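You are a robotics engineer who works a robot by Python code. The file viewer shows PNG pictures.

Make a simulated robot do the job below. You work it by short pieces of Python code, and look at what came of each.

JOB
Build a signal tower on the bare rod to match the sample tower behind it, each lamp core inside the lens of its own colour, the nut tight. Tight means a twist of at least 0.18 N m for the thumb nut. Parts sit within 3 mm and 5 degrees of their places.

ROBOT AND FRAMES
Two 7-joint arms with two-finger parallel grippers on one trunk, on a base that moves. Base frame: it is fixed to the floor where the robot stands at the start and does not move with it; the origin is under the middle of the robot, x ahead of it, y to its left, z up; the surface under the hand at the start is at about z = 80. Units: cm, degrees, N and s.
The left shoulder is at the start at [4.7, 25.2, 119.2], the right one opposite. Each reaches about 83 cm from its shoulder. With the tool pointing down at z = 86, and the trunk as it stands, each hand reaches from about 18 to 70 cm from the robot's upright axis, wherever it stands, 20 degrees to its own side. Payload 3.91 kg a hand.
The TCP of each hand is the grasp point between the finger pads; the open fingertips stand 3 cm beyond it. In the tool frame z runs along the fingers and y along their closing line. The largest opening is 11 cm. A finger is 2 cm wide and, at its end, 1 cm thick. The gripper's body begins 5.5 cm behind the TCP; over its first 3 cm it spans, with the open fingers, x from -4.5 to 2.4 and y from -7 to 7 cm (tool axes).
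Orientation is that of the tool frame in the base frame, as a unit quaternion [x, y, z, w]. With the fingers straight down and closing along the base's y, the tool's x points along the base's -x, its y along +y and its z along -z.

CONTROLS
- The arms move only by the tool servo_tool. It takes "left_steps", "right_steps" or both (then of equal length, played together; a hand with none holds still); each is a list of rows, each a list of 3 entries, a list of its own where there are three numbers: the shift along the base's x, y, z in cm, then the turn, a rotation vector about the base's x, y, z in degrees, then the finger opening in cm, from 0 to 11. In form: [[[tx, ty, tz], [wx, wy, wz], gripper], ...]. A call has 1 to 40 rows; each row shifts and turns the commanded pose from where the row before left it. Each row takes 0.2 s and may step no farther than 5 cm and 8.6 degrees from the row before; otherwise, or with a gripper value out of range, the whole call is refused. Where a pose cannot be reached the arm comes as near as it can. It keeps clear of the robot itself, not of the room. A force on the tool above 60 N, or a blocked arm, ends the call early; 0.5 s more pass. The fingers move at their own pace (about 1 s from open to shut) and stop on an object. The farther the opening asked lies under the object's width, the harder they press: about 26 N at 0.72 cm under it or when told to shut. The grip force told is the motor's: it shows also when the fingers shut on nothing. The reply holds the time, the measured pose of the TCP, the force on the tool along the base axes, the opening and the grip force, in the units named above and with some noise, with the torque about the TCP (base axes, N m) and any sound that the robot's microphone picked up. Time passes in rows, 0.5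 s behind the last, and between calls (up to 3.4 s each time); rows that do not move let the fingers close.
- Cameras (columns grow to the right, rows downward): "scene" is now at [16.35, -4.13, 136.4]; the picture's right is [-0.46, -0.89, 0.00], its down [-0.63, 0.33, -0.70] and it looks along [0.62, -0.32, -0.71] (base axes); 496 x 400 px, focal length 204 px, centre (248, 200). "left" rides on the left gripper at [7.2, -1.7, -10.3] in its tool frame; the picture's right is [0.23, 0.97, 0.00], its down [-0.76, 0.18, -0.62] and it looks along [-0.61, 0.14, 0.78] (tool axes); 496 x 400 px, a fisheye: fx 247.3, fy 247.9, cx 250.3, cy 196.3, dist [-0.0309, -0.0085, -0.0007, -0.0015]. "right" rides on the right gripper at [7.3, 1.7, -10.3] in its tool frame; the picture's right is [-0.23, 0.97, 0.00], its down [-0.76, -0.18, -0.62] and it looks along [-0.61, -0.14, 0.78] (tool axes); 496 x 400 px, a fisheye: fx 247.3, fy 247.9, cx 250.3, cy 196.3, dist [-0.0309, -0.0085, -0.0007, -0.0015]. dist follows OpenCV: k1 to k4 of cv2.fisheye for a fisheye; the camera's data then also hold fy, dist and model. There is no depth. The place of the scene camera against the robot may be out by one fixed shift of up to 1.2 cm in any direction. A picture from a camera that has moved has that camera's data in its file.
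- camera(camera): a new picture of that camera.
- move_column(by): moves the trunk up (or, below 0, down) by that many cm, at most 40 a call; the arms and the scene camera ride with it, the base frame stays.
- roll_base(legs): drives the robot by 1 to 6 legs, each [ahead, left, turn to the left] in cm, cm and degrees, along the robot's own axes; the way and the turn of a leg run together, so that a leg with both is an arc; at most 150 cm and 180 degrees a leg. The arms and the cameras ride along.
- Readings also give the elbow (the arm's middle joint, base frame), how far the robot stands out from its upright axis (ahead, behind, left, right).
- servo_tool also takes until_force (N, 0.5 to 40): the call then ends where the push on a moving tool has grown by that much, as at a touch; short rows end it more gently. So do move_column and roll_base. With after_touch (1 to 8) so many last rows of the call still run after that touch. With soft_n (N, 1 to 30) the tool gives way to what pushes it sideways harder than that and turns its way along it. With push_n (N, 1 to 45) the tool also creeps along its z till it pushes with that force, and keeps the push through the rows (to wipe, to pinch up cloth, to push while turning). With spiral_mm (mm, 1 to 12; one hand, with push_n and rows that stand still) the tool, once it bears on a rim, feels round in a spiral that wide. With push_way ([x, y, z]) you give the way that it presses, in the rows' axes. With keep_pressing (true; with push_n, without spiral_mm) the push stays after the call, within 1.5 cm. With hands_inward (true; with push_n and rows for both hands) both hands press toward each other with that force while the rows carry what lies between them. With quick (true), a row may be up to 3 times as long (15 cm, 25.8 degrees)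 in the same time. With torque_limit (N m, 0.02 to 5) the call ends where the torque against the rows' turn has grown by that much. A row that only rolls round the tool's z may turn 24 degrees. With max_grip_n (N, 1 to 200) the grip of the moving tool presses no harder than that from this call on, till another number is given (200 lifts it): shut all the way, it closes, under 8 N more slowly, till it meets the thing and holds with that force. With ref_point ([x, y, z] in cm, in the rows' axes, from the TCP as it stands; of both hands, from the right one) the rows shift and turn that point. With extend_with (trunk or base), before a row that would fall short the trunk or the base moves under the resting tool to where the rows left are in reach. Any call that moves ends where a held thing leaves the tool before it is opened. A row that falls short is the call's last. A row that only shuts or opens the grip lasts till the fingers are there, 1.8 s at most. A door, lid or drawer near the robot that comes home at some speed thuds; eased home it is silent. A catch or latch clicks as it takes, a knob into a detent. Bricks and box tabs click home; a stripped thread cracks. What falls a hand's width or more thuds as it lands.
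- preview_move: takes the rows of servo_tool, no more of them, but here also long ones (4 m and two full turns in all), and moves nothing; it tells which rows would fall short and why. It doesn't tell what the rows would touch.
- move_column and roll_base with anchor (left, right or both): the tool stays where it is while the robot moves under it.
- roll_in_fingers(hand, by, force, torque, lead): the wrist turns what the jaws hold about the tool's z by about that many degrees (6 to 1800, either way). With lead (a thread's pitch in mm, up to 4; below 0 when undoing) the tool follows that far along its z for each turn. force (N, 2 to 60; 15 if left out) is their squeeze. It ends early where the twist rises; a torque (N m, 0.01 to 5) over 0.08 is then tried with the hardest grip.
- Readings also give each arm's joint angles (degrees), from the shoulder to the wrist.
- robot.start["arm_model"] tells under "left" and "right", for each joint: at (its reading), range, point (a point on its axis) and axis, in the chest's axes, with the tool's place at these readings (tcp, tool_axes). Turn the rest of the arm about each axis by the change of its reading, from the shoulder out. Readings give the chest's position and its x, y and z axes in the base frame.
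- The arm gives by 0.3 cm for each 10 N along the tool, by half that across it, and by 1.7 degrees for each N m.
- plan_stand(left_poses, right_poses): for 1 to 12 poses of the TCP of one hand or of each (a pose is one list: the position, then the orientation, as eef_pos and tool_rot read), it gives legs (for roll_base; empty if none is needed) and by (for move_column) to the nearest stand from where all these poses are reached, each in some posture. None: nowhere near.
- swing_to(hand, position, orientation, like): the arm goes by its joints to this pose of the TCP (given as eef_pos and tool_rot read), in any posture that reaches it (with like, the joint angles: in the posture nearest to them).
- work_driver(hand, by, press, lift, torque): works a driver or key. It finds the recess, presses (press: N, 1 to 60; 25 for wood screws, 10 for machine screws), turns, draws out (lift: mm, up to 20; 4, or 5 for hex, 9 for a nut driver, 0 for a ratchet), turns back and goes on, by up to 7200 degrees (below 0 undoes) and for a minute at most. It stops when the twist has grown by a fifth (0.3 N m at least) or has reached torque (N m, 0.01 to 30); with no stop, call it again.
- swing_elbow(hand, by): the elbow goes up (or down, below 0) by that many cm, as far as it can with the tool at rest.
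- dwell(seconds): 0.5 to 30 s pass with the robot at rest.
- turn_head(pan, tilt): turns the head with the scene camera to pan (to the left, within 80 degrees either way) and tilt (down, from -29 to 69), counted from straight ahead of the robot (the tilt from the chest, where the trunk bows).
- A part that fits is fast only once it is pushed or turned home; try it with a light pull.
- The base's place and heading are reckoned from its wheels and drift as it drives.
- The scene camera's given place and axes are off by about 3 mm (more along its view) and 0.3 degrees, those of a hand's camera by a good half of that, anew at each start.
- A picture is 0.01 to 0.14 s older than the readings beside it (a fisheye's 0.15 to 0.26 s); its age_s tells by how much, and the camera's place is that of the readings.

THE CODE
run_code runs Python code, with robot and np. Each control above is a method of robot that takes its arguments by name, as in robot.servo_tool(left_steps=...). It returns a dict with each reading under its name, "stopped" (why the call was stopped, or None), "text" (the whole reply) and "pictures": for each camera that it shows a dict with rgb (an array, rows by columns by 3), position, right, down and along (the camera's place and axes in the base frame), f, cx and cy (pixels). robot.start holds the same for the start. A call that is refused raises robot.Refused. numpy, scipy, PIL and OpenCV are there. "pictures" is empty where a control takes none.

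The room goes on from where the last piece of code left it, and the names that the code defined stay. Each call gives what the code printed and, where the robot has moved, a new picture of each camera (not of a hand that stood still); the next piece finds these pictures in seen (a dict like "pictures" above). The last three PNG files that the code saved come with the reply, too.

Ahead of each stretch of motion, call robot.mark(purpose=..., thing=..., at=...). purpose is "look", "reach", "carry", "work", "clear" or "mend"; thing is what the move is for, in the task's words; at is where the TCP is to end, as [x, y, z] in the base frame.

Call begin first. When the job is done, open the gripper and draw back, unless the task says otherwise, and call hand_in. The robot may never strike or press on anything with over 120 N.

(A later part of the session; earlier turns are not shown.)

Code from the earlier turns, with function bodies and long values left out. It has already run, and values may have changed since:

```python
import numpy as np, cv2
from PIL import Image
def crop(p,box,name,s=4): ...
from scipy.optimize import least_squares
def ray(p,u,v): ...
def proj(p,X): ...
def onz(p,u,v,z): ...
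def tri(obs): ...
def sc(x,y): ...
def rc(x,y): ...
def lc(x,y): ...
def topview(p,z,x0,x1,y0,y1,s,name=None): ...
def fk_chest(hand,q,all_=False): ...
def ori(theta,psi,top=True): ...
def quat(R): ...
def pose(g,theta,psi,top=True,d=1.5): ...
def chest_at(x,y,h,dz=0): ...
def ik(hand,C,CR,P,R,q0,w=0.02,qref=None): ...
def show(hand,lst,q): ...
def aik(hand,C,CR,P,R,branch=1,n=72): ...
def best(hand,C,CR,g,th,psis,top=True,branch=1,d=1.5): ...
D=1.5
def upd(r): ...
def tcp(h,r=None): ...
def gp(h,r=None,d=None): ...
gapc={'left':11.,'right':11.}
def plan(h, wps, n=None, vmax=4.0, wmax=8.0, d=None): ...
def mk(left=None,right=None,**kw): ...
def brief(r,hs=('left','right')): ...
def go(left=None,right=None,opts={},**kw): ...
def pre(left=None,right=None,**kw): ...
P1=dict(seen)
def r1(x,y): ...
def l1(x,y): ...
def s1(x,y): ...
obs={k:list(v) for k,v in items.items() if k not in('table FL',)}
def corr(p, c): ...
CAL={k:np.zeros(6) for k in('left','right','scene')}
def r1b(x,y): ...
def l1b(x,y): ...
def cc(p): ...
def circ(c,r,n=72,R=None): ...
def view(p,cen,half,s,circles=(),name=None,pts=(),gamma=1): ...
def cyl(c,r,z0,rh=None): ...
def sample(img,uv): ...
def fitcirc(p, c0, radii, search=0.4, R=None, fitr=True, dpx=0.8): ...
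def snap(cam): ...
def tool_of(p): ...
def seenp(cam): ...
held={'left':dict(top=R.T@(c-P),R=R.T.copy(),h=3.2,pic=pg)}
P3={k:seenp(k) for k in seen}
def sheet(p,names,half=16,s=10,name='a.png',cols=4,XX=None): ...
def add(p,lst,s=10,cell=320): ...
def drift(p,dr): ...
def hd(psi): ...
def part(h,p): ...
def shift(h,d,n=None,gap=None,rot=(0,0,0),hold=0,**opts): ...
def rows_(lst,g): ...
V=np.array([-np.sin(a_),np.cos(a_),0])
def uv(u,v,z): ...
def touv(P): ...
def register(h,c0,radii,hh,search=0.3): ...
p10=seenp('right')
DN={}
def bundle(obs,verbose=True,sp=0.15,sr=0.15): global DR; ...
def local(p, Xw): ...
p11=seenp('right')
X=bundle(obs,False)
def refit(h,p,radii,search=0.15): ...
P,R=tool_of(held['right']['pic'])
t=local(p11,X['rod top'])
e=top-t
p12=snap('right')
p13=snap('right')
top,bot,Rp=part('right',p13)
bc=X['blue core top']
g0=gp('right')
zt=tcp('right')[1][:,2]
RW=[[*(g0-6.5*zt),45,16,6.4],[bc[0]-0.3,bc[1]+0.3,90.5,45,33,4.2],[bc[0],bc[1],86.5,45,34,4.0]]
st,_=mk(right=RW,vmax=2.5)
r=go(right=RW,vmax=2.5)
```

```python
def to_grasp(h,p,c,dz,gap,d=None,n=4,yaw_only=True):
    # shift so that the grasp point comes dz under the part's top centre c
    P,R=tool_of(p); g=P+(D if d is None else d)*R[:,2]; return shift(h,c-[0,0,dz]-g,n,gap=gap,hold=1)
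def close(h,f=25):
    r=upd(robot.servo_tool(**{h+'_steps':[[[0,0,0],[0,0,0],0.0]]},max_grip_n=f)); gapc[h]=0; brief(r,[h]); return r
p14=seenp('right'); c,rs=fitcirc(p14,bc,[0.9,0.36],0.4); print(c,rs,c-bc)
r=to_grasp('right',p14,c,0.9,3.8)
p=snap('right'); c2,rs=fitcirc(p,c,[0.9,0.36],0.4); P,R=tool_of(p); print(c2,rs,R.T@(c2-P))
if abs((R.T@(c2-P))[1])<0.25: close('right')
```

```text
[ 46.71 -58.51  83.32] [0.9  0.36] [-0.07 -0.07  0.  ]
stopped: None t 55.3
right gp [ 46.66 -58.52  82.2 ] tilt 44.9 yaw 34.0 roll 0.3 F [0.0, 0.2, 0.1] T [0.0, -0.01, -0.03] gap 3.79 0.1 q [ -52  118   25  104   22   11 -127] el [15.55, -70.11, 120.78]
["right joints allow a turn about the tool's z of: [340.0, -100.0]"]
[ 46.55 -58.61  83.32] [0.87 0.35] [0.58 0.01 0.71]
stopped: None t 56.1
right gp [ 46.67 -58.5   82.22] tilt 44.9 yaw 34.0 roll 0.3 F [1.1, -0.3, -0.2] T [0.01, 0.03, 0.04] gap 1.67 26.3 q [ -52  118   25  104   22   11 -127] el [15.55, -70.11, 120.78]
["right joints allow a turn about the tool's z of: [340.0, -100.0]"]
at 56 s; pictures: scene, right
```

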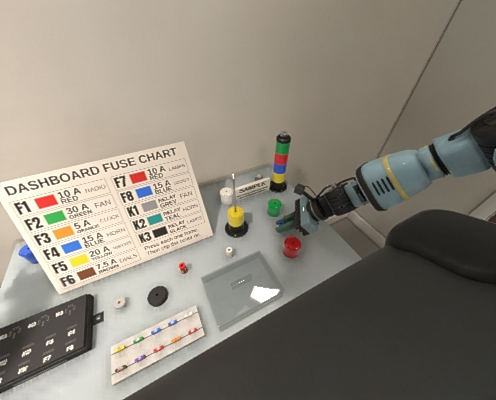

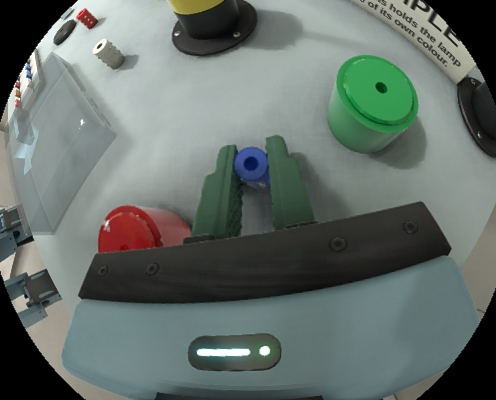

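```python
c=register('right',c,[0.9,0.36],3.2)
robot.mark(purpose='carry',thing='blue lamp core',at=[57.1,-49.6,91.6])
g0=gp('right'); tip=X['rod top']; g=tip-3.1*hd(32); g[2]=106.2
r=go(right=[[g0[0]+0.3,g0[1]+0.3,89,45,34,0],[*(g-[2,1.8,4]),45,32,0],[*g,45,32,0]],vmax=3.5)
```

```text
top [ 46.65 -58.51  83.32] [0.88 0.37] in tool [0.64 0.   0.82]
stopped: None t 58.6
right gp [ 55.43 -50.64 106.3 ] tilt 44.7 yaw 32.1 roll 0.0 F [0.3, -1.2, -0.5] T [0.01, 0.0, -0.02] gap 1.67 26.2 q [-11 146  11 114  24  15 -91] el [19.41, -60.55, 140.52]
["right joints allow a turn about the tool's z of: [270.0, -160.0]"]
at 59 s; pictures: scene, right
```

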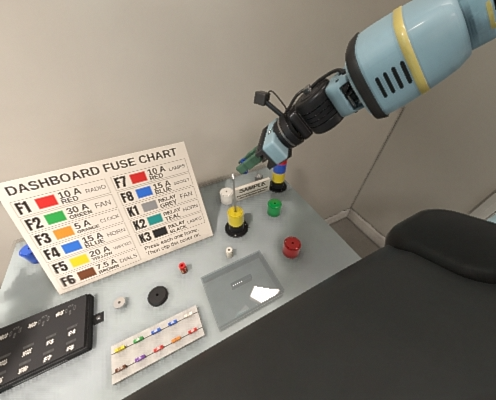

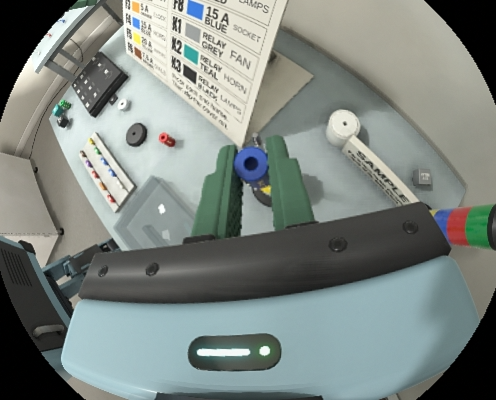

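```python
LM={'white lens top':[0.35],'white core top':[0.36],'red core top':[0.36,0.9],'cap':[0.33],'nut':[0.25],'green lens top':[0.35],'red lens top':[0.35]}
def marks(p,names,show='c.png'):
    out={};ims=[]
    for k in names:
        c,rs=fitcirc(p,X[k],LM[k],0.5,fitr=False); out[k]=proj(cc(p),c); print(k,c-X[k])
        ims.append(view(p,X[k],12,10,[(c,LM[k][0])],pts=[X[k]]))
    if show: Image.fromarray(np.hstack(ims)).save(show)
    return out
def pnp(p,pts,sp=0.15,sr=0.15):
    f=lambda dn:np.concatenate([dn/np.array([sp]*3+[sr]*3)]+[(proj(corr(cc(p),dn),X[k])-v)/0.35 for k,v in pts.items()])
    s=least_squares(f,np.zeros(6),loss='soft_l1',f_scale=2); DN[id(p)]=s.x; KEEP.append(p); print('pnp',s.x,'res',s.fun[6:]*0.35)
KEEP=[]
pa=seenp('right'); upd(robot.dwell(seconds=0.5)); p15=snap('right'); print(pa['position'],p15['position'],np.abs(pa['rgb'].astype(int)-p15['rgb']).mean())
print(cv2.phaseCorrelate(pa['rgb'][:130,100:400].mean(2),p15['rgb'][:130,100:400].mean(2)))
m=marks(p15,['white lens top','red core top','cap','nut']); pnp(p15,m); t=local(p15,X['rod top']); print(t)
top,bot,Rp=refit('right',p15,[0.9,0.36])
view(p15,t,20,22,[(t,0.25),(t-[0,0,1.8],0.3),(top,0.9)],'a.png');
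```

```text
[ 53.72 -53.8  119.85] [ 53.69 -53.78 119.81] 9.32559811827957
((-0.44303268231635684, 1.1712289759514078), 0.9496675825909806)
white lens top [-0.17 -0.11  0.  ]
red core top [-0.01 -0.09  0.  ]
cap [ 0.08 -0.15  0.  ]
nut [ 0.04 -0.16  0.  ]
pnp [-0.04 -0.07 -0.06  0.02 -0.   -0.19] res [ 0.02 -0.26  0.11  0.01 -0.17  0.23  0.02  0.01]
[ 57.95 -49.13 103.14]
part moved [-0.01 -0.    0.  ] [0.88 0.37]
a.png origin 233 116 scale 22
at 59 s; pictures: scene, c.png, a.png
```

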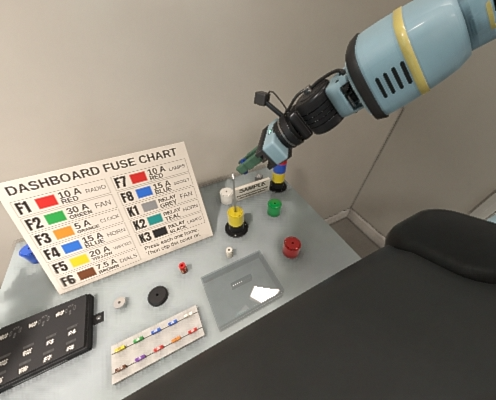

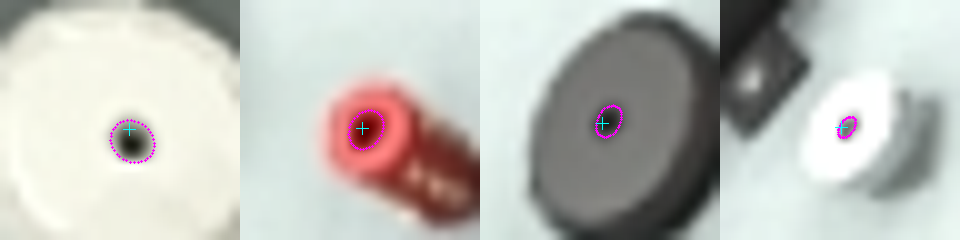

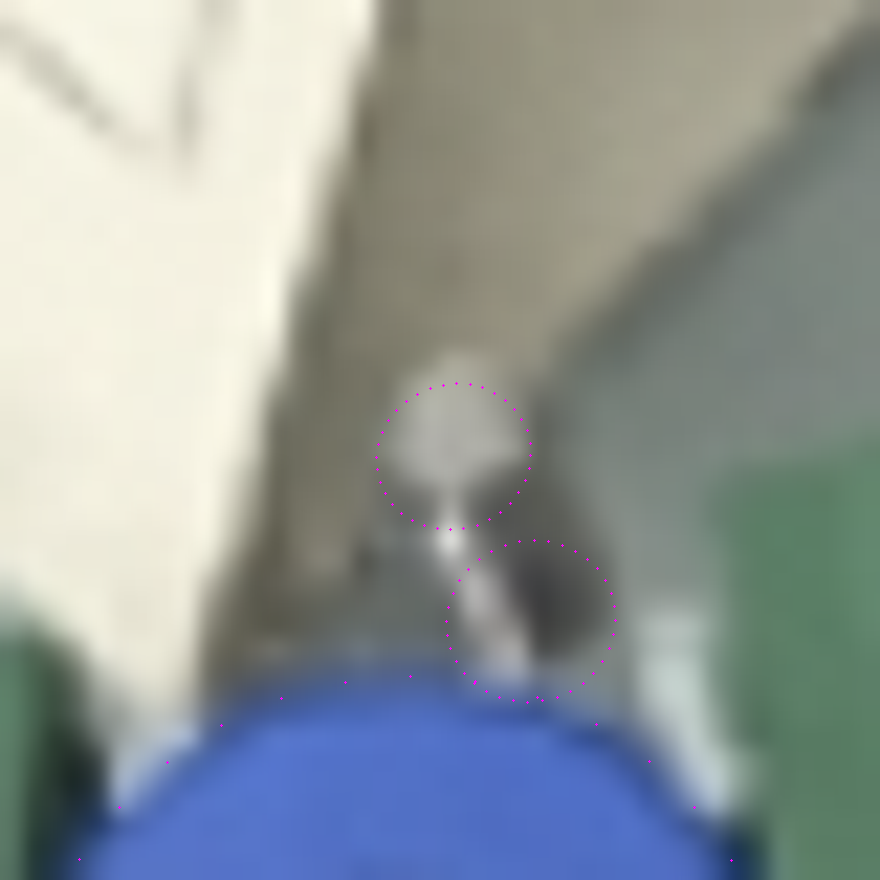

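```python
def settled(h):
    upd(robot.dwell(seconds=0.5)); return snap(h)
tipR=onz(cc(p15),233+458/22,116+430/22,103.17); print(tipR)
def thread(h,p,tip,depth=4.0,f=4):
    top,bot,Rp=part(h,p)
    shift(h,tip+[0,0,0.6]-bot,4,hold=2)
    q=snap(h); top,bot,Rp=part(h,q); e=bot-tip; print('bottom - tip',e,'axis',Rp[:,2])
    n=int((e[2]+depth-1.5)/0.4)
    r=upd(robot.servo_tool(**{h+'_steps':rows_([[-e[0],-e[1],-0.15],[0,0,-0.15]]+[[0,0,-0.2]]*6+[[0,0,-0.4]]*n,0)},until_force=f)); brief(r,[h])
    q=snap(h); top,bot,Rp=part(h,q); print('bottom - tip',bot-tip)
    view(q,top,30,14,[(top,0.9),(top,0.36),(tip,0.25)],'a.png',gamma=0.8); return r
r=thread('right',p15,tipR)
```

```text
[ 58.04 -49.12 103.17]
stopped: None t 60.3
right gp [ 58.11 -49.08 105.97] tilt 44.7 yaw 32.1 roll 0.0 F [0.5, 0.3, -0.3] T [0.04, -0.01, 0.0] gap 1.66 25.5 q [-16 147  16 111  18  14 -82] el [21.93, -60.04, 139.62]
["right joints allow a turn about the tool's z of: [250.0, -160.0]"]
bottom - tip [-0.04 -0.02  0.64] axis [ 0. -0.  1.]
stopped: stopped in row 6 (right hand): the force on the tool changed by as much as was asked; the commanded pose now lies on the row's line, as far along as the tool got t 62.0
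right gp [ 58.   -49.15 105.33] tilt 44.7 yaw 32.1 roll 0.0 F [-2.1, 0.0, 2.1] T [0.02, 0.05, 0.06] gap 1.66 26.2 q [-17 147  17 111  18  13 -83] el [22.01, -60.34, 139.25]
["right joints allow a turn about the tool's z of: [260.0, -160.0]", "stopped in row 6 (right hand): the force on the tool changed by as much as was asked; the commanded pose now lies on the row's line, as far along as the tool got"]
bottom - tip [ 0.03 -0.14  0.02]
a.png origin 220 133 scale 14
at 62 s; pictures: scene, right, a.png
```

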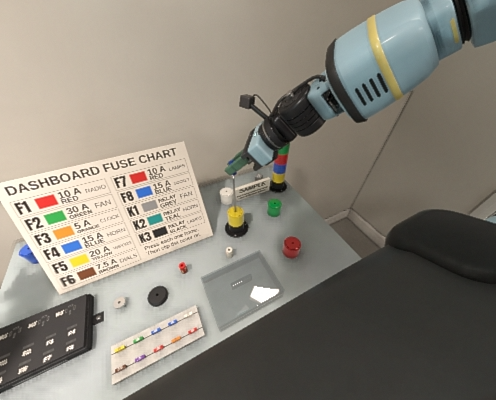

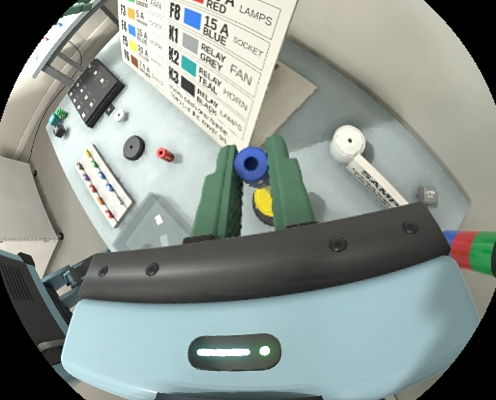

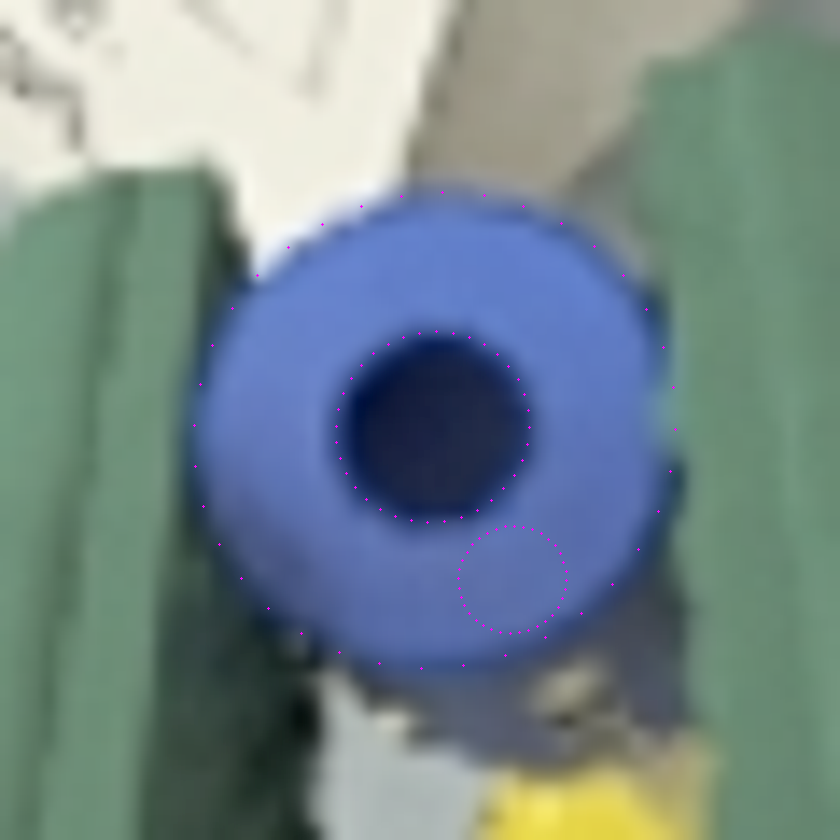

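```python
r=upd(robot.dwell(seconds=0.6)); brief(r,['right']); q=snap('right')
m=marks(q,['white lens top','red core top','cap','nut']); pnp(q,m); t=local(q,X['rod top']); top,bot,Rp=refit('right',q,[0.9,0.36]); print(t,bot,bot-t,bot-tipR)
view(q,bot,25,20,[(top,0.9),(bot,0.9),(t,0.3),(t-[0,0,5],0.25),(t-[0,0,10],0.25),([t[0],t[1],88.4],2.0)],'a.png',gamma=0.8);
```

```text
stopped: None t 62.5
right gp [ 58.01 -49.16 105.33] tilt 44.7 yaw 32.1 roll 0.0 F [-0.6, 0.7, 0.0] T [-0.01, 0.0, 0.02] gap 1.67 25.9 q [-17 147  17 111  18  13 -83] el [22.01, -60.34, 139.25]
white lens top [-0.07 -0.16  0.  ]
red core top [ 0.05 -0.17  0.  ]
cap [ 0.13 -0.2   0.  ]
nut [ 0.12 -0.29  0.  ]
pnp [-0.08 -0.04 -0.06  0.   -0.07 -0.18] res [ 0.   -0.16  0.07 -0.05 -0.04  0.17 -0.14  0.06]
part moved [-0.  0.  0.] [0.87 0.36]
[ 58.01 -49.16 103.13] [ 58.06 -49.26 103.19] [ 0.06 -0.09  0.05] [ 0.03 -0.14  0.02]
a.png origin 233 149 scale 20
at 63 s; pictures: scene, c.png, a.png
```

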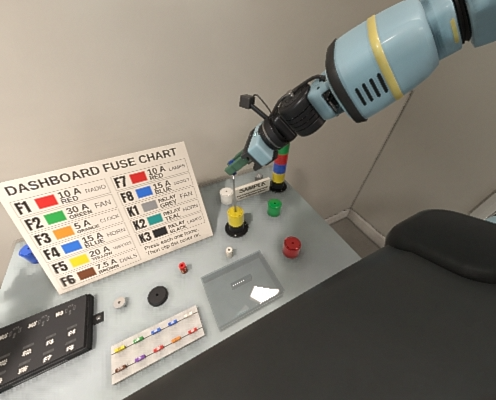

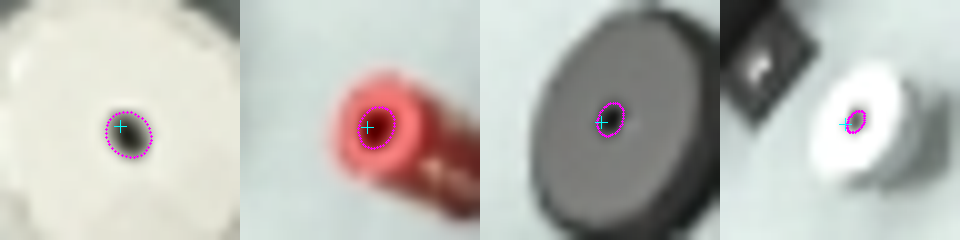

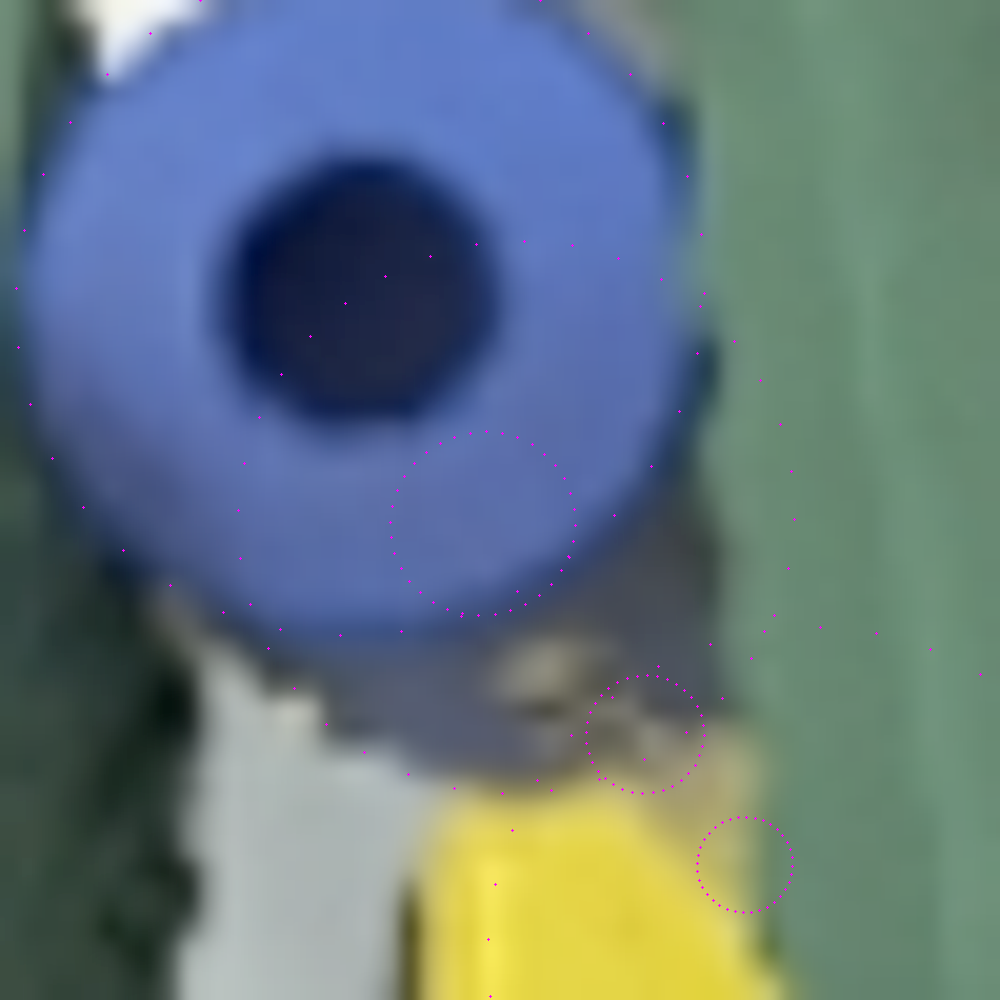

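```python
r=upd(robot.servo_tool(right_steps=rows_([[-0.05,0.11,0.02],[0,0,-0.05]]+[[0,0,-0.15]]*4+[[0,0,-0.4]]*9,0),until_force=5)); brief(r,['right'])
q=snap('right'); top,bot,Rp=part('right',q); print('bottom - tip',bot-t)
view(q,top,30,14,[(top,0.9),(top,0.36),(t,0.25)],'a.png',gamma=0.8);
```

```text
stopped: None t 66.0
right gp [ 58.04 -49.03 101.08] tilt 44.7 yaw 32.1 roll 0.0 F [0.1, -0.4, 0.8] T [0.0, 0.03, 0.01] gap 1.66 26.5 q [-24 144  20 111  16   8 -85] el [22.93, -62.57, 135.82]
["right joints allow a turn about the tool's z of: [280.0, -160.0]"]
bottom - tip [-0.16  0.06 -4.08]
a.png origin 220 133 scale 14
at 66 s; pictures: scene, right, a.png
```

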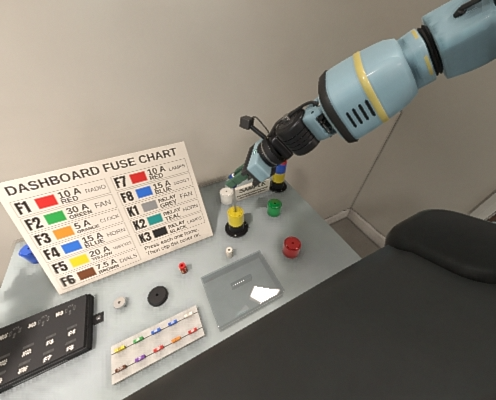

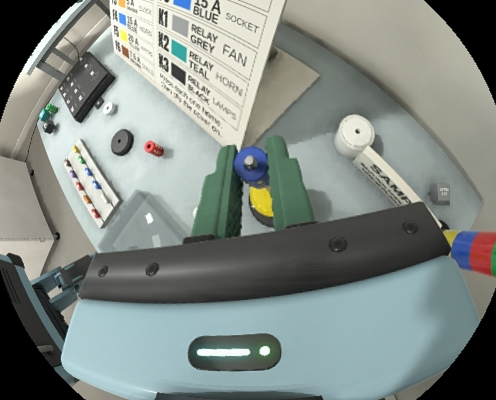

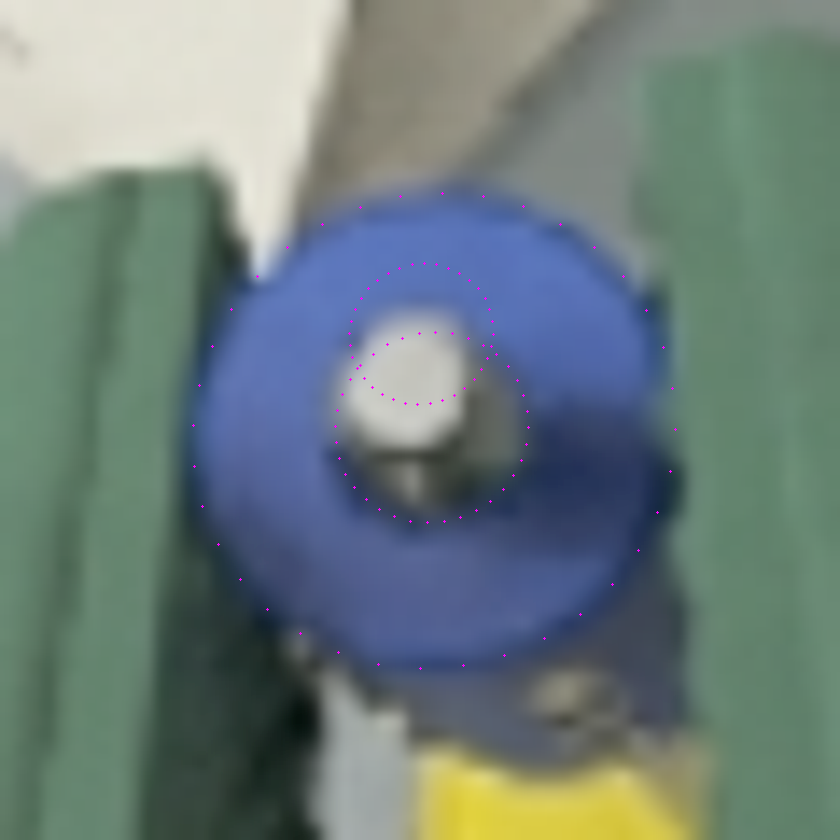

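```python
def slide(h,zend,f=5):
    dz=gp(h)[2]-zend-0.6; n=int(np.ceil(dz/1.0))
    r=upd(robot.servo_tool(**{h+'_steps':rows_([[0,0,-dz/n]]*n+[[0,0,-0.15]]*9,0)},until_force=f)); brief(r,[h]); print('height against expected: %.2f'%(gp(h)[2]-zend)); return r
r=slide('right',82.22+8.3)
```

```text
stopped: stopped in row 16 (right hand): the force on the tool changed by as much as was asked; the commanded pose now lies on the row's line, as far along as the tool got t 71.7
right gp [ 58.03 -48.96  90.75] tilt 44.7 yaw 32.1 roll 0.0 F [0.0, -0.2, 0.5] T [0.0, 0.0, -0.02] gap 1.66 25.5 q [-45 138  30 106   9   1 -91] el [25.64, -65.43, 126.71]
["right joints allow a turn about the tool's z of: [360.0, -250.0]", "stopped in row 16 (right hand): the force on the tool changed by as much as was asked; the commanded pose now lies on the row's line, as far along as the tool got"]
height against expected: 0.23
at 72 s; pictures: scene, right
```

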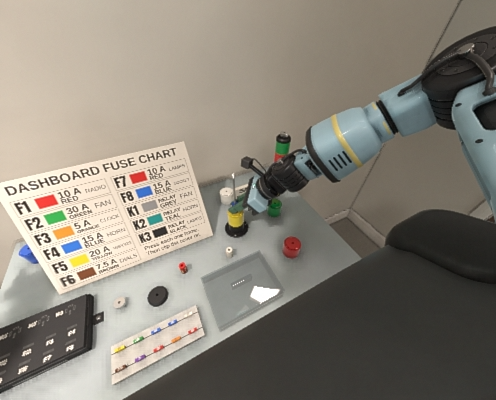

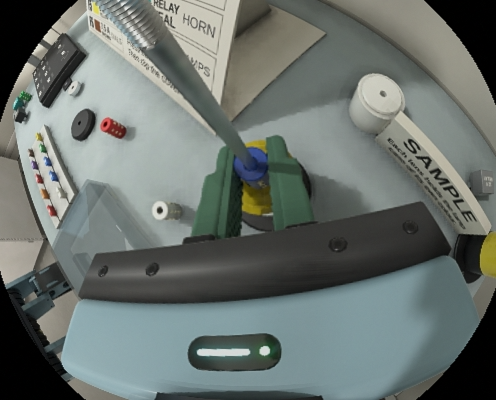

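```python
rl=X['red lens top']; g0=gp('right'); zt=tcp('right')[1][:,2]
robot.mark(purpose='clear',thing='blue lamp core',at=[38.3,-54.3,92])
r=upd(robot.servo_tool(right_steps=[[[0,0,0],[0,0,0],3.6]])); gapc['right']=3.6
r=go(right=[[*(g0-5*zt),45,31,4.5],[rl[0]+3,rl[1]-0.3,94,45,15,6.5],[rl[0],rl[1],90,45,8,7]],vmax=3)
p16=settled('left'); c0=onz(cc(p16),255,98.5,84.44); bl,rs=fitcirc(p16,c0,[0.35],0.3); print(bl,touv(bl),rs,fitcirc(p16,c0-[0,0,0.4],[2.5],0.3))
cp=cc(p16)
print('plate',touv(onz(cp,293,95,80.4)),'chart corner',touv(onz(cp,350,217,80.4)))
for uvp in [(416,2),(390,70),(365,135),(342,185)]:
    o,d=ray(cp,*uvp); s=(24.6-o@V)/(d@V); print(touv(o+s*d))
print('table back',touv(onz(cp,195,67,80)),touv(onz(cp,300,65,80)))
view(p16,bl,45,10,[(bl,0.35),(bl-[0,0,0.4],2.5),(bl-[0,0,4.4],2.5)],'a.png');
```

```text
stopped: None t 74.9
right gp [ 39.77 -54.15  90.1 ] tilt 45.3 yaw 8.0 roll -0.0 F [-0.7, 0.5, 0.1] T [-0.04, 0.01, 0.01] gap 6.89 0.0 q [-17 106  -4 138   2 -27 -95] el [5.79, -70.33, 124.2]
["right joints allow a turn about the tool's z of: [360.0, -150.0]"]
[94.09 -1.46 84.44] [88.59 31.74 84.44] [0.3] (array([94.15, -1.53, 84.04]), array([2.48]))
plate [91.46 24.83 80.4 ] chart corner [72.39 18.68 80.4 ]
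[ 87.03  24.6  105.91]
[ 83.96  24.6  100.01]
[80.23 24.6  94.47]
[76.45 24.6  88.87]
table back [97.31 39.19 80.  ] [97.7  22.22 80.  ]
a.png origin 210 54 scale 10
at 75 s; pictures: scene, right, a.png
```

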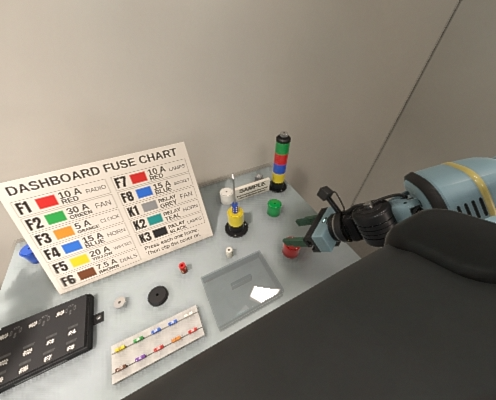

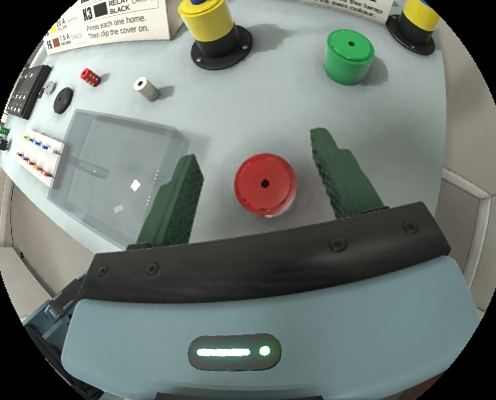

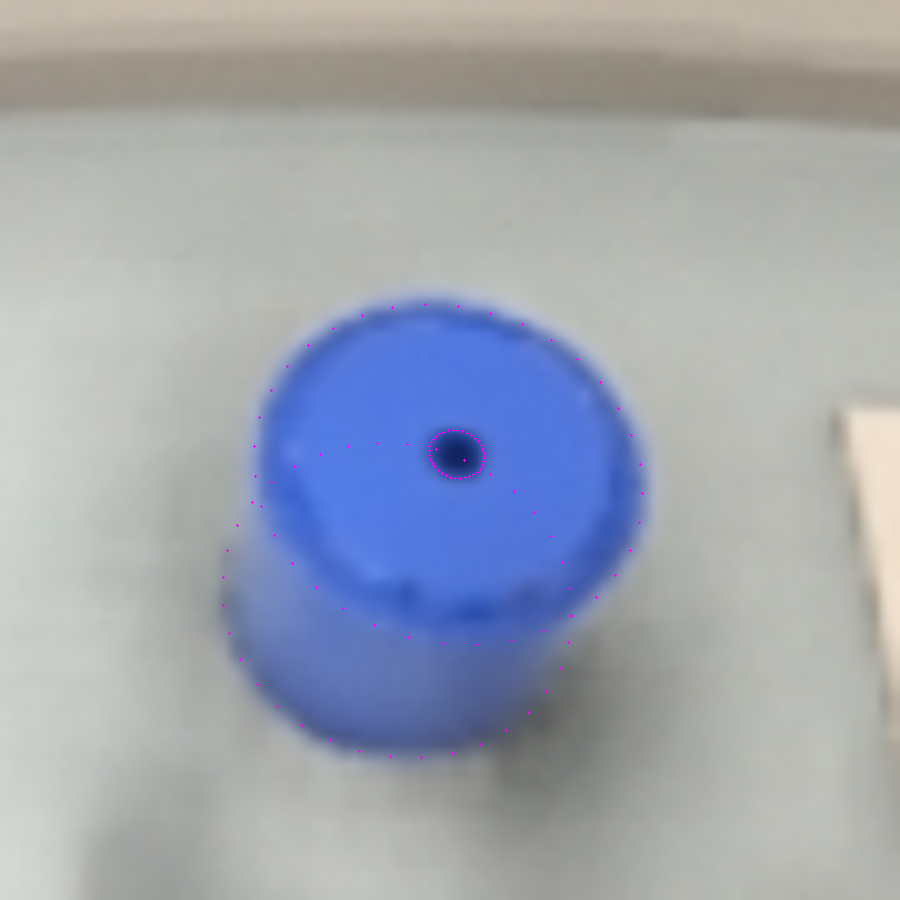

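```python
LW=[[*uv(86.5,33.2,90),45,-45,7],[bl[0],bl[1],85.5,45,-45,6.8]]
pre(left=LW+[[bl[0],bl[1],82.35,45,-45,6.6]])
robot.mark(purpose='reach',thing='blue lens',at=[93.4,-0.7,83.4])
r=go(left=LW,vmax=2.5)
p17=settled('left'); c,rs=fitcirc(p17,bl,[0.35],0.4); print(c,rs,c-bl,fitcirc(p17,c-[0,0,0.4],[2.5],0.3))
```

```text
7 rows
every row is in reach
stopped: None t 77.6
left gp [94.19 -1.5  85.37] tilt 44.8 yaw -45.0 roll 0.0 F [0.1, -0.6, -0.1] T [0.02, 0.0, 0.01] gap 6.8 0.1 q [  97   42 -101   51  -59   26  -35] el [57.68, 20.39, 111.6]
["left joints allow a turn about the tool's z of: [140.0, -250.0]"]
[93.96 -1.54 84.44] [0.31] [-0.13 -0.07  0.  ] (array([93.98, -1.6 , 84.04]), array([2.52]))
at 78 s; pictures: scene, left
```

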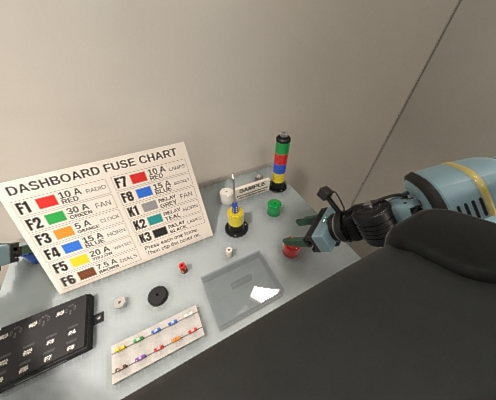

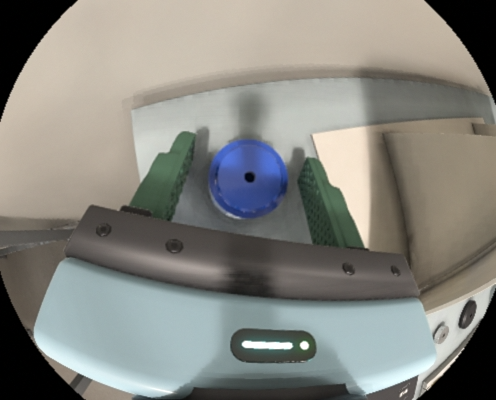

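```python
c=np.array([93.98,-1.58,84.44])
r=to_grasp('left',p17,c,2.05,6.4,n=3)
close('left')
def register2(h,c0,dz,radii,hh,search=0.4):
    p=settled(h); c,rs=fitcirc(p,np.array(c0)-[0,0,dz],radii,search); c=c+[0,0,dz]; P,R=tool_of(p)
    held[h]=dict(top=R.T@(c-P),R=R.T.copy(),h=hh,pic=p); print('top',c,rs,'in tool',held[h]['top']); return c
c=register2('left',c,0.4,[2.5],4.4)
view(held['left']['pic'],c,60,8,[(c,0.35),(c,2.05),(c-[0,0,0.4],2.5),(c-[0,0,4.4],2.5)],'a.png');
LW=[[94,-1.3,87.5,45,-45,0],[*uv(79,35,98),45,-45,0],[*uv(70,18,105),45,-52,0],[*(np.r_[X['rod top'][:2],106.4]-6*hd(-68)),45,-68,0]]
pre(left=LW+[[58,-49.1,106.4,45,-68,0],[58,-49.1,90.3,45,-68,0]])
```

```text
stopped: None t 79.1
left gp [93.96 -1.45 82.46] tilt 45.0 yaw -45.0 roll -0.1 F [0.3, 0.7, -0.7] T [0.03, -0.02, 0.02] gap 6.39 0.0 q [ 92  40 -98  47 -57  25 -40] el [57.61, 18.99, 109.44]
["left joints allow a turn about the tool's z of: [140.0, -260.0]"]
stopped: None t 80.2
left gp [93.82 -1.46 82.36] tilt 44.9 yaw -45.2 roll 0.0 F [0.5, 0.8, 1.0] T [0.03, -0.03, -0.02] gap 4.9 25.6 q [ 92  40 -98  47 -58  25 -40] el [57.49, 19.02, 109.53]
["left joints allow a turn about the tool's z of: [140.0, -260.0]"]
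top [93.86 -1.51 84.44] [2.52] in tool [ 1.57 -0.02  0.04]
a.png origin 196 101 scale 8
33 rows
every row is in reach
at 81 s; pictures: scene, left, a.png
```

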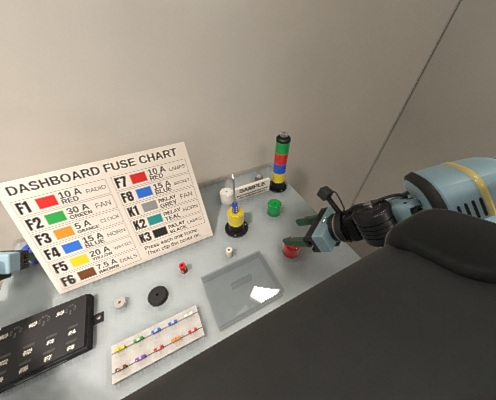

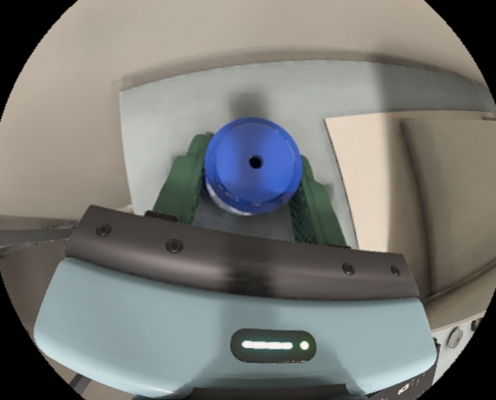

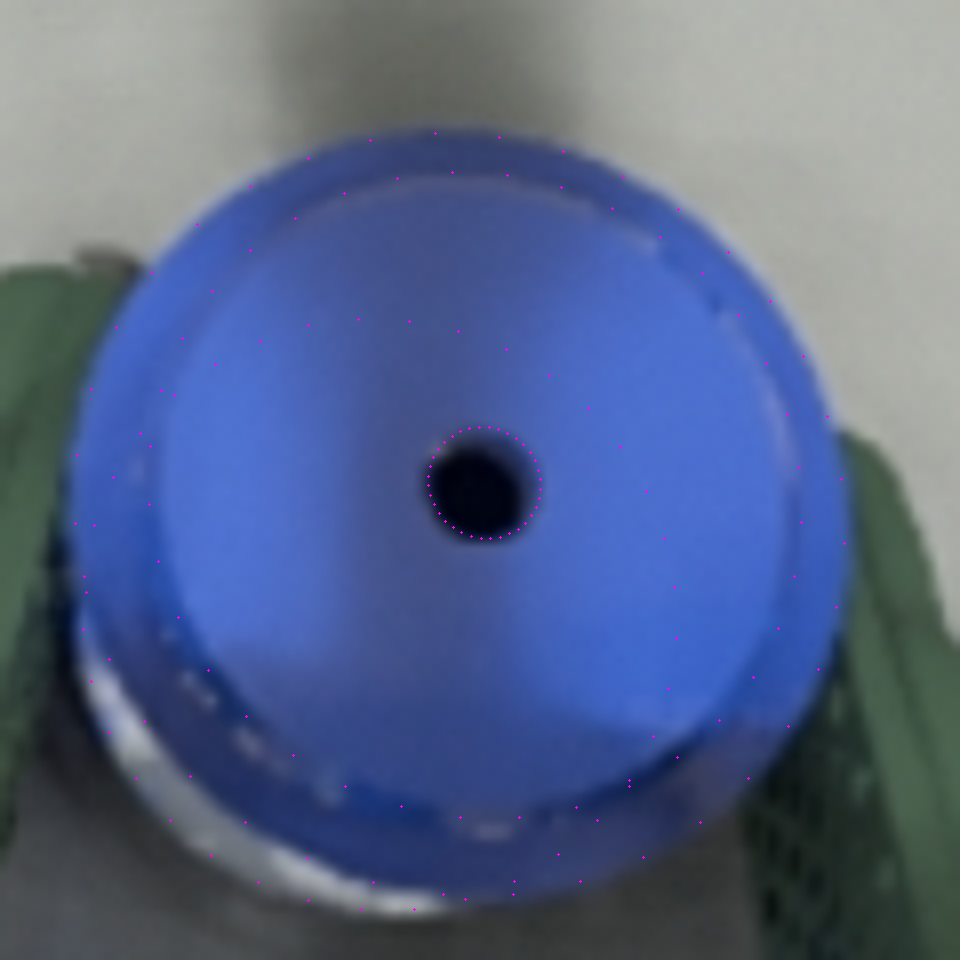

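```python
robot.mark(purpose='carry',thing='blue lens',at=[57.6,-48.1,91.4])
r=go(left=LW)
p18=settled('left')
m=marks(p18,['white lens top','green lens top','red lens top'][:2]); 
top,bot,Rp=part('left',p18); print(top,bot,Rp[:,2])
for dz,rr in ((0,[0.35]),(-0.3,[2.5]),(0,[2.0])):
    c2,rs=fitcirc(p18,top+[0,0,dz],rr,0.15); print(dz,c2-top,rs)
t=X['rod top']; view(p18,t,20,22,[(t,0.25),(t-[0,0,1.8],0.3)],'a.png');
```

```text
stopped: None t 85.8
left gp [ 55.78 -43.51 106.54] tilt 45.4 yaw -67.9 roll -0.0 F [-0.5, -0.6, -1.9] T [0.01, 0.0, 0.0] gap 4.9 25.8 q [ 128    5 -104   98 -115   46   61] el [56.92, -0.64, 127.54]
["left joints allow a turn about the tool's z of: [160.0, -160.0]"]
white lens top [0.11 0.01 0.  ]
green lens top [ 0.06 -0.02  0.  ]
[ 55.91 -43.54 108.64] [ 55.94 -43.58 104.24] [-0.01  0.01  1.  ]
0 [0.01 0.05 0.  ] [0.34]
-0.3 [-0.    0.03 -0.3 ] [2.51]
0 [ 0.05 -0.01  0.  ] [2.01]
a.png origin 237 86 scale 22
at 86 s; pictures: scene, left, c.png, a.png
```

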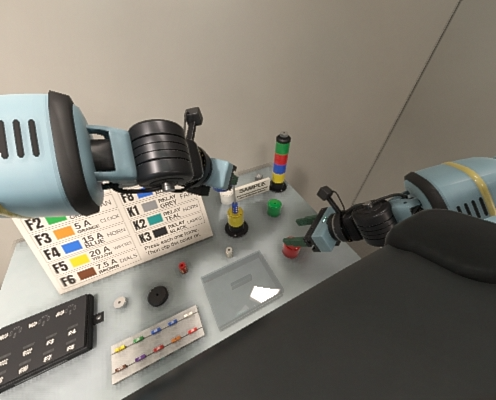

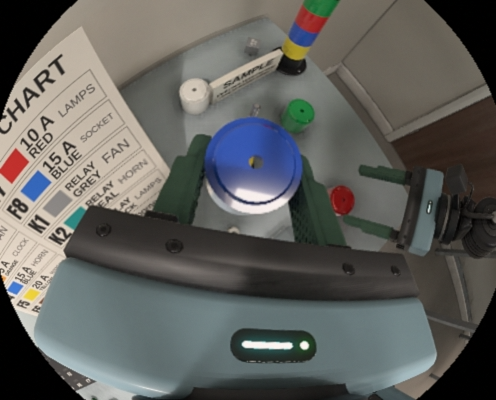

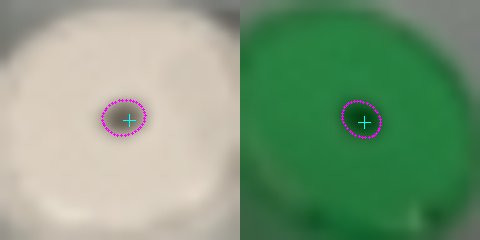

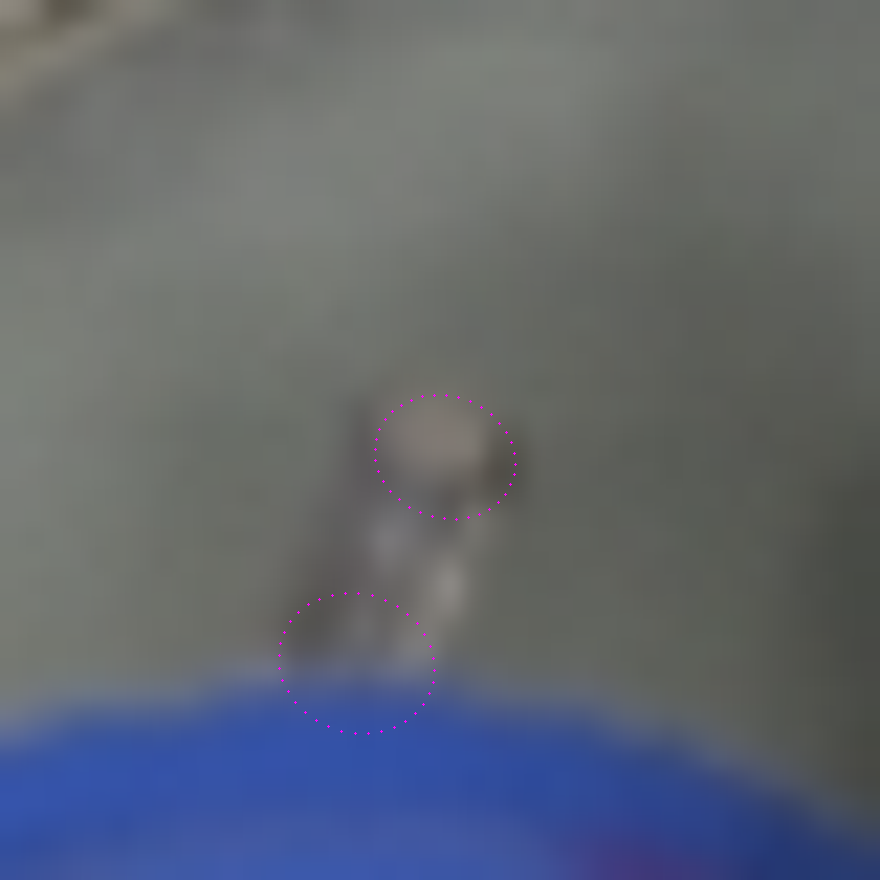

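```python
top,bot,Rp=refit('left',p18,[0.35])
tip=onz(cc(p18),237+438/22,86+433/22,103.22); d=tip-top; print(tip,d)
def over(h,d,stop=0.65):
    # across and down in one flow, till the tip is `stop` under the part's top
    dz=d[2]+stop
    lst=[np.r_[d[:2]*k,0] for k in (0.1,0.25,0.3,0.25)]+[np.r_[d[:2]*0.1,-0.3]]+[[0,0,(dz+0.3)*k] for k in (0.2,0.3,0.3,0.15,0.05)]
    r=upd(robot.servo_tool(**{h+'_steps':rows_(lst,0)})); brief(r,[h])
over('left',d,0.8)
q=settled('left'); top,bot,Rp=part('left',q); print(top-tip)
m=marks(q,['white lens top','green lens top']); pnp(q,m); t=local(q,X['rod top']); print('by landmarks',top-t)
view(q,top,16,25,[(top,0.35),(top-0.8*Rp[:,2],0.2)],'a.png',gamma=0.6);
```

```text
part moved [ 0.01  0.05 -0.  ] [0.34]
[ 58.07 -49.13 103.22] [ 2.14 -5.63 -5.42]
stopped: None t 88.6
left gp [ 57.98 -49.23 101.82] tilt 45.4 yaw -67.9 roll -0.0 F [0.1, -0.6, -0.2] T [-0.01, 0.0, 0.02] gap 4.9 25.8 q [ 120   -4 -106   81 -115   41   55] el [55.55, -6.18, 123.55]
["left joints allow a turn about the tool's z of: [110.0, -160.0]"]
[-0.07 -0.03  0.74]
white lens top [-0.14  0.    0.  ]
green lens top [-0.09 -0.04  0.  ]
pnp [-0.07 -0.02 -0.04  0.02 -0.06  0.04] res [-0.05 -0.15 -0.02  0.12]
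by landmarks [ 0.08 -0.06  0.78]
a.png origin 239 146 scale 25
at 89 s; pictures: scene, left, c.png, a.png
```

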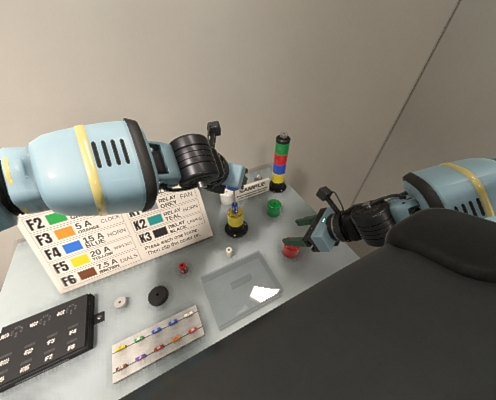

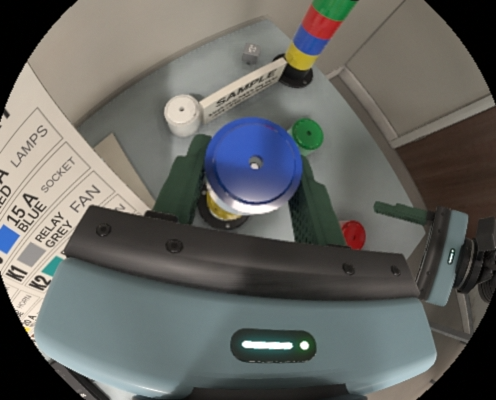

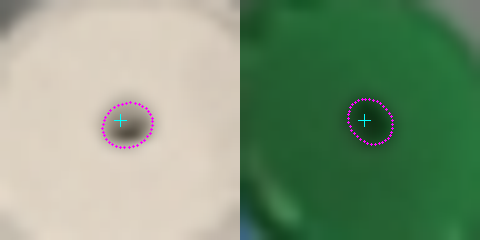

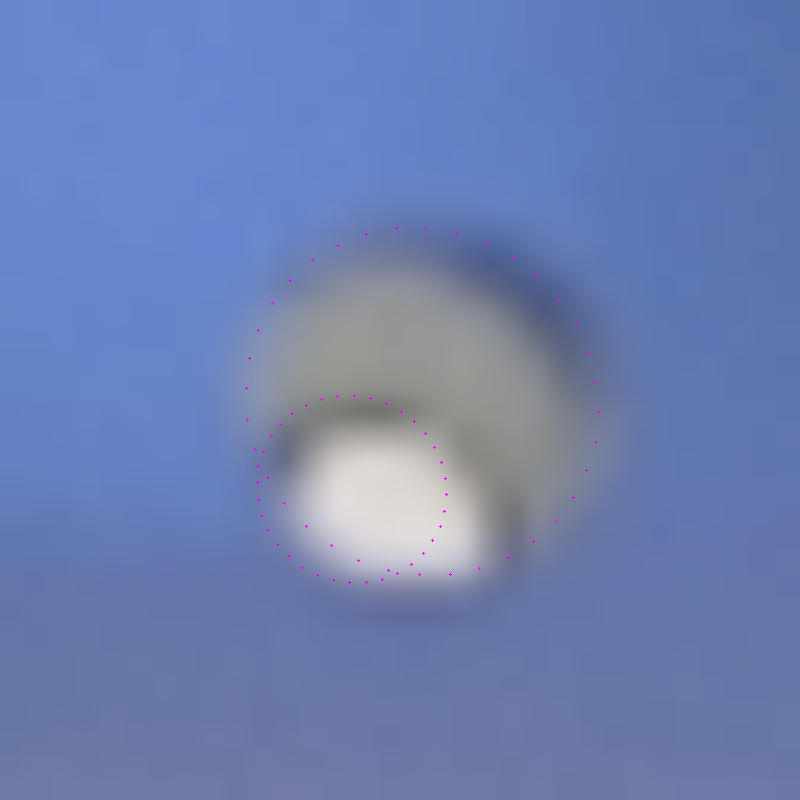

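```python
tt=onz(cc(q),239+378/25,146+535/25,top[2]-0.77); e=top-tt; print(e)
r=upd(robot.servo_tool(left_steps=rows_([[-e[0],-e[1],0],[0,0,-0.1]]+[[0,0,-0.15]]*6+[[0,0,-0.3]]*3,0),until_force=4.5)); brief(r,['left'])
if not r['stopped']:
    r=slide('left',82.36+8.0,6)
    q=settled('left'); top,bot,Rp=part('left',q); print(top,fitcirc(q,top-[0,0,0.3],[2.5],0.15))
```

```text
[ 0.09 -0.06  0.77]
stopped: None t 91.7
left gp [ 57.85 -49.04  99.97] tilt 45.3 yaw -67.7 roll -0.1 F [-0.4, 0.0, -0.6] T [0.04, 0.0, 0.02] gap 4.9 25.8 q [ 118   -4 -107   81 -118   41   56] el [55.9, -5.8, 122.42]
["left joints allow a turn about the tool's z of: [90.0, -160.0]"]
stopped: stopped in row 16 (left hand): the force on the tool changed by as much as was asked; the commanded pose now lies on the row's line, as far along as the tool got t 97.0
left gp [ 57.9  -49.18  90.62] tilt 45.3 yaw -67.8 roll -0.0 F [-1.2, 0.5, -0.4] T [0.0, 0.0, -0.02] gap 4.9 26.2 q [ 109   -6 -113   76 -129   36   62] el [55.39, -7.29, 116.31]
["left joints allow a turn about the tool's z of: [60.0, -160.0]", "stopped in row 16 (left hand): the force on the tool changed by as much as was asked; the commanded pose now lies on the row's line, as far along as the tool got"]
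height against expected: 0.26
[ 57.84 -49.11  92.74] (array([ 57.82, -49.13,  92.44]), array([2.51]))
at 97 s; pictures: scene, left
```

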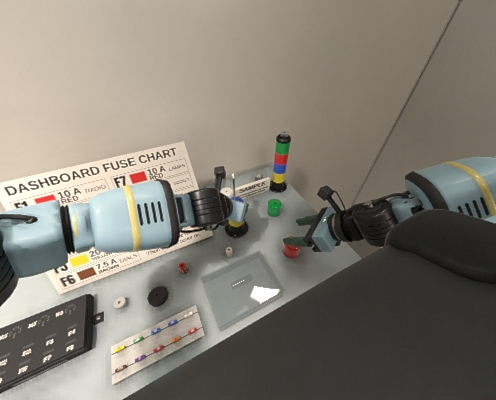

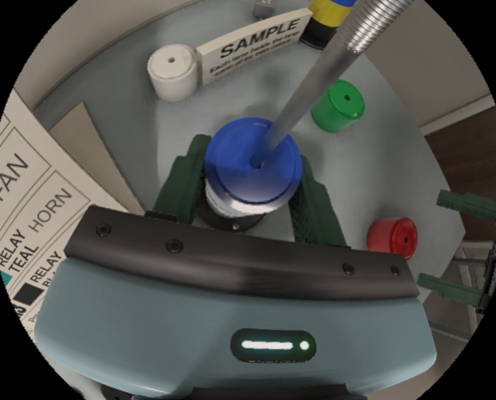

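```python
pr=snap('right'); crop(pr,(160,0,280,80),'a.png',9)
# sample: axis from its base in the right camera's picture, then rings at the assumed pitch
def rings(p,xy,zs,half,s,name,cen):
    return view(p,[xy[0],xy[1],cen],half,s,[([xy[0],xy[1],z],2.5) for z in zs],name)
sb=onz(cc(P3['right']),281,29,80.4); print(sb)
sx=tri([(cc(P3['scene']),283.5,135.5),(cc(P1['scene']),280+767/9,105+137/9),(cc(p10),493,112)]); print(sx)
rings(P3['scene'],sx[0],[84,88.2,92.4,96.6,100.8],40,12,'b.png',92);
rings(p18,sx[0],[84,88.2,92.4,96.6],50,10,'c.png',88);
```

```text
[ 60.52 -75.12  80.4 ]
(array([ 60.07, -73.34, 104.15]), [array([-0.9, -1.1]), array([-1.8,  0.6]), array([3.5, 7.4])])
b.png origin 238 125 scale 12
c.png origin 250 -4 scale 10
at 97 s; pictures: a.png, b.png, c.png
```

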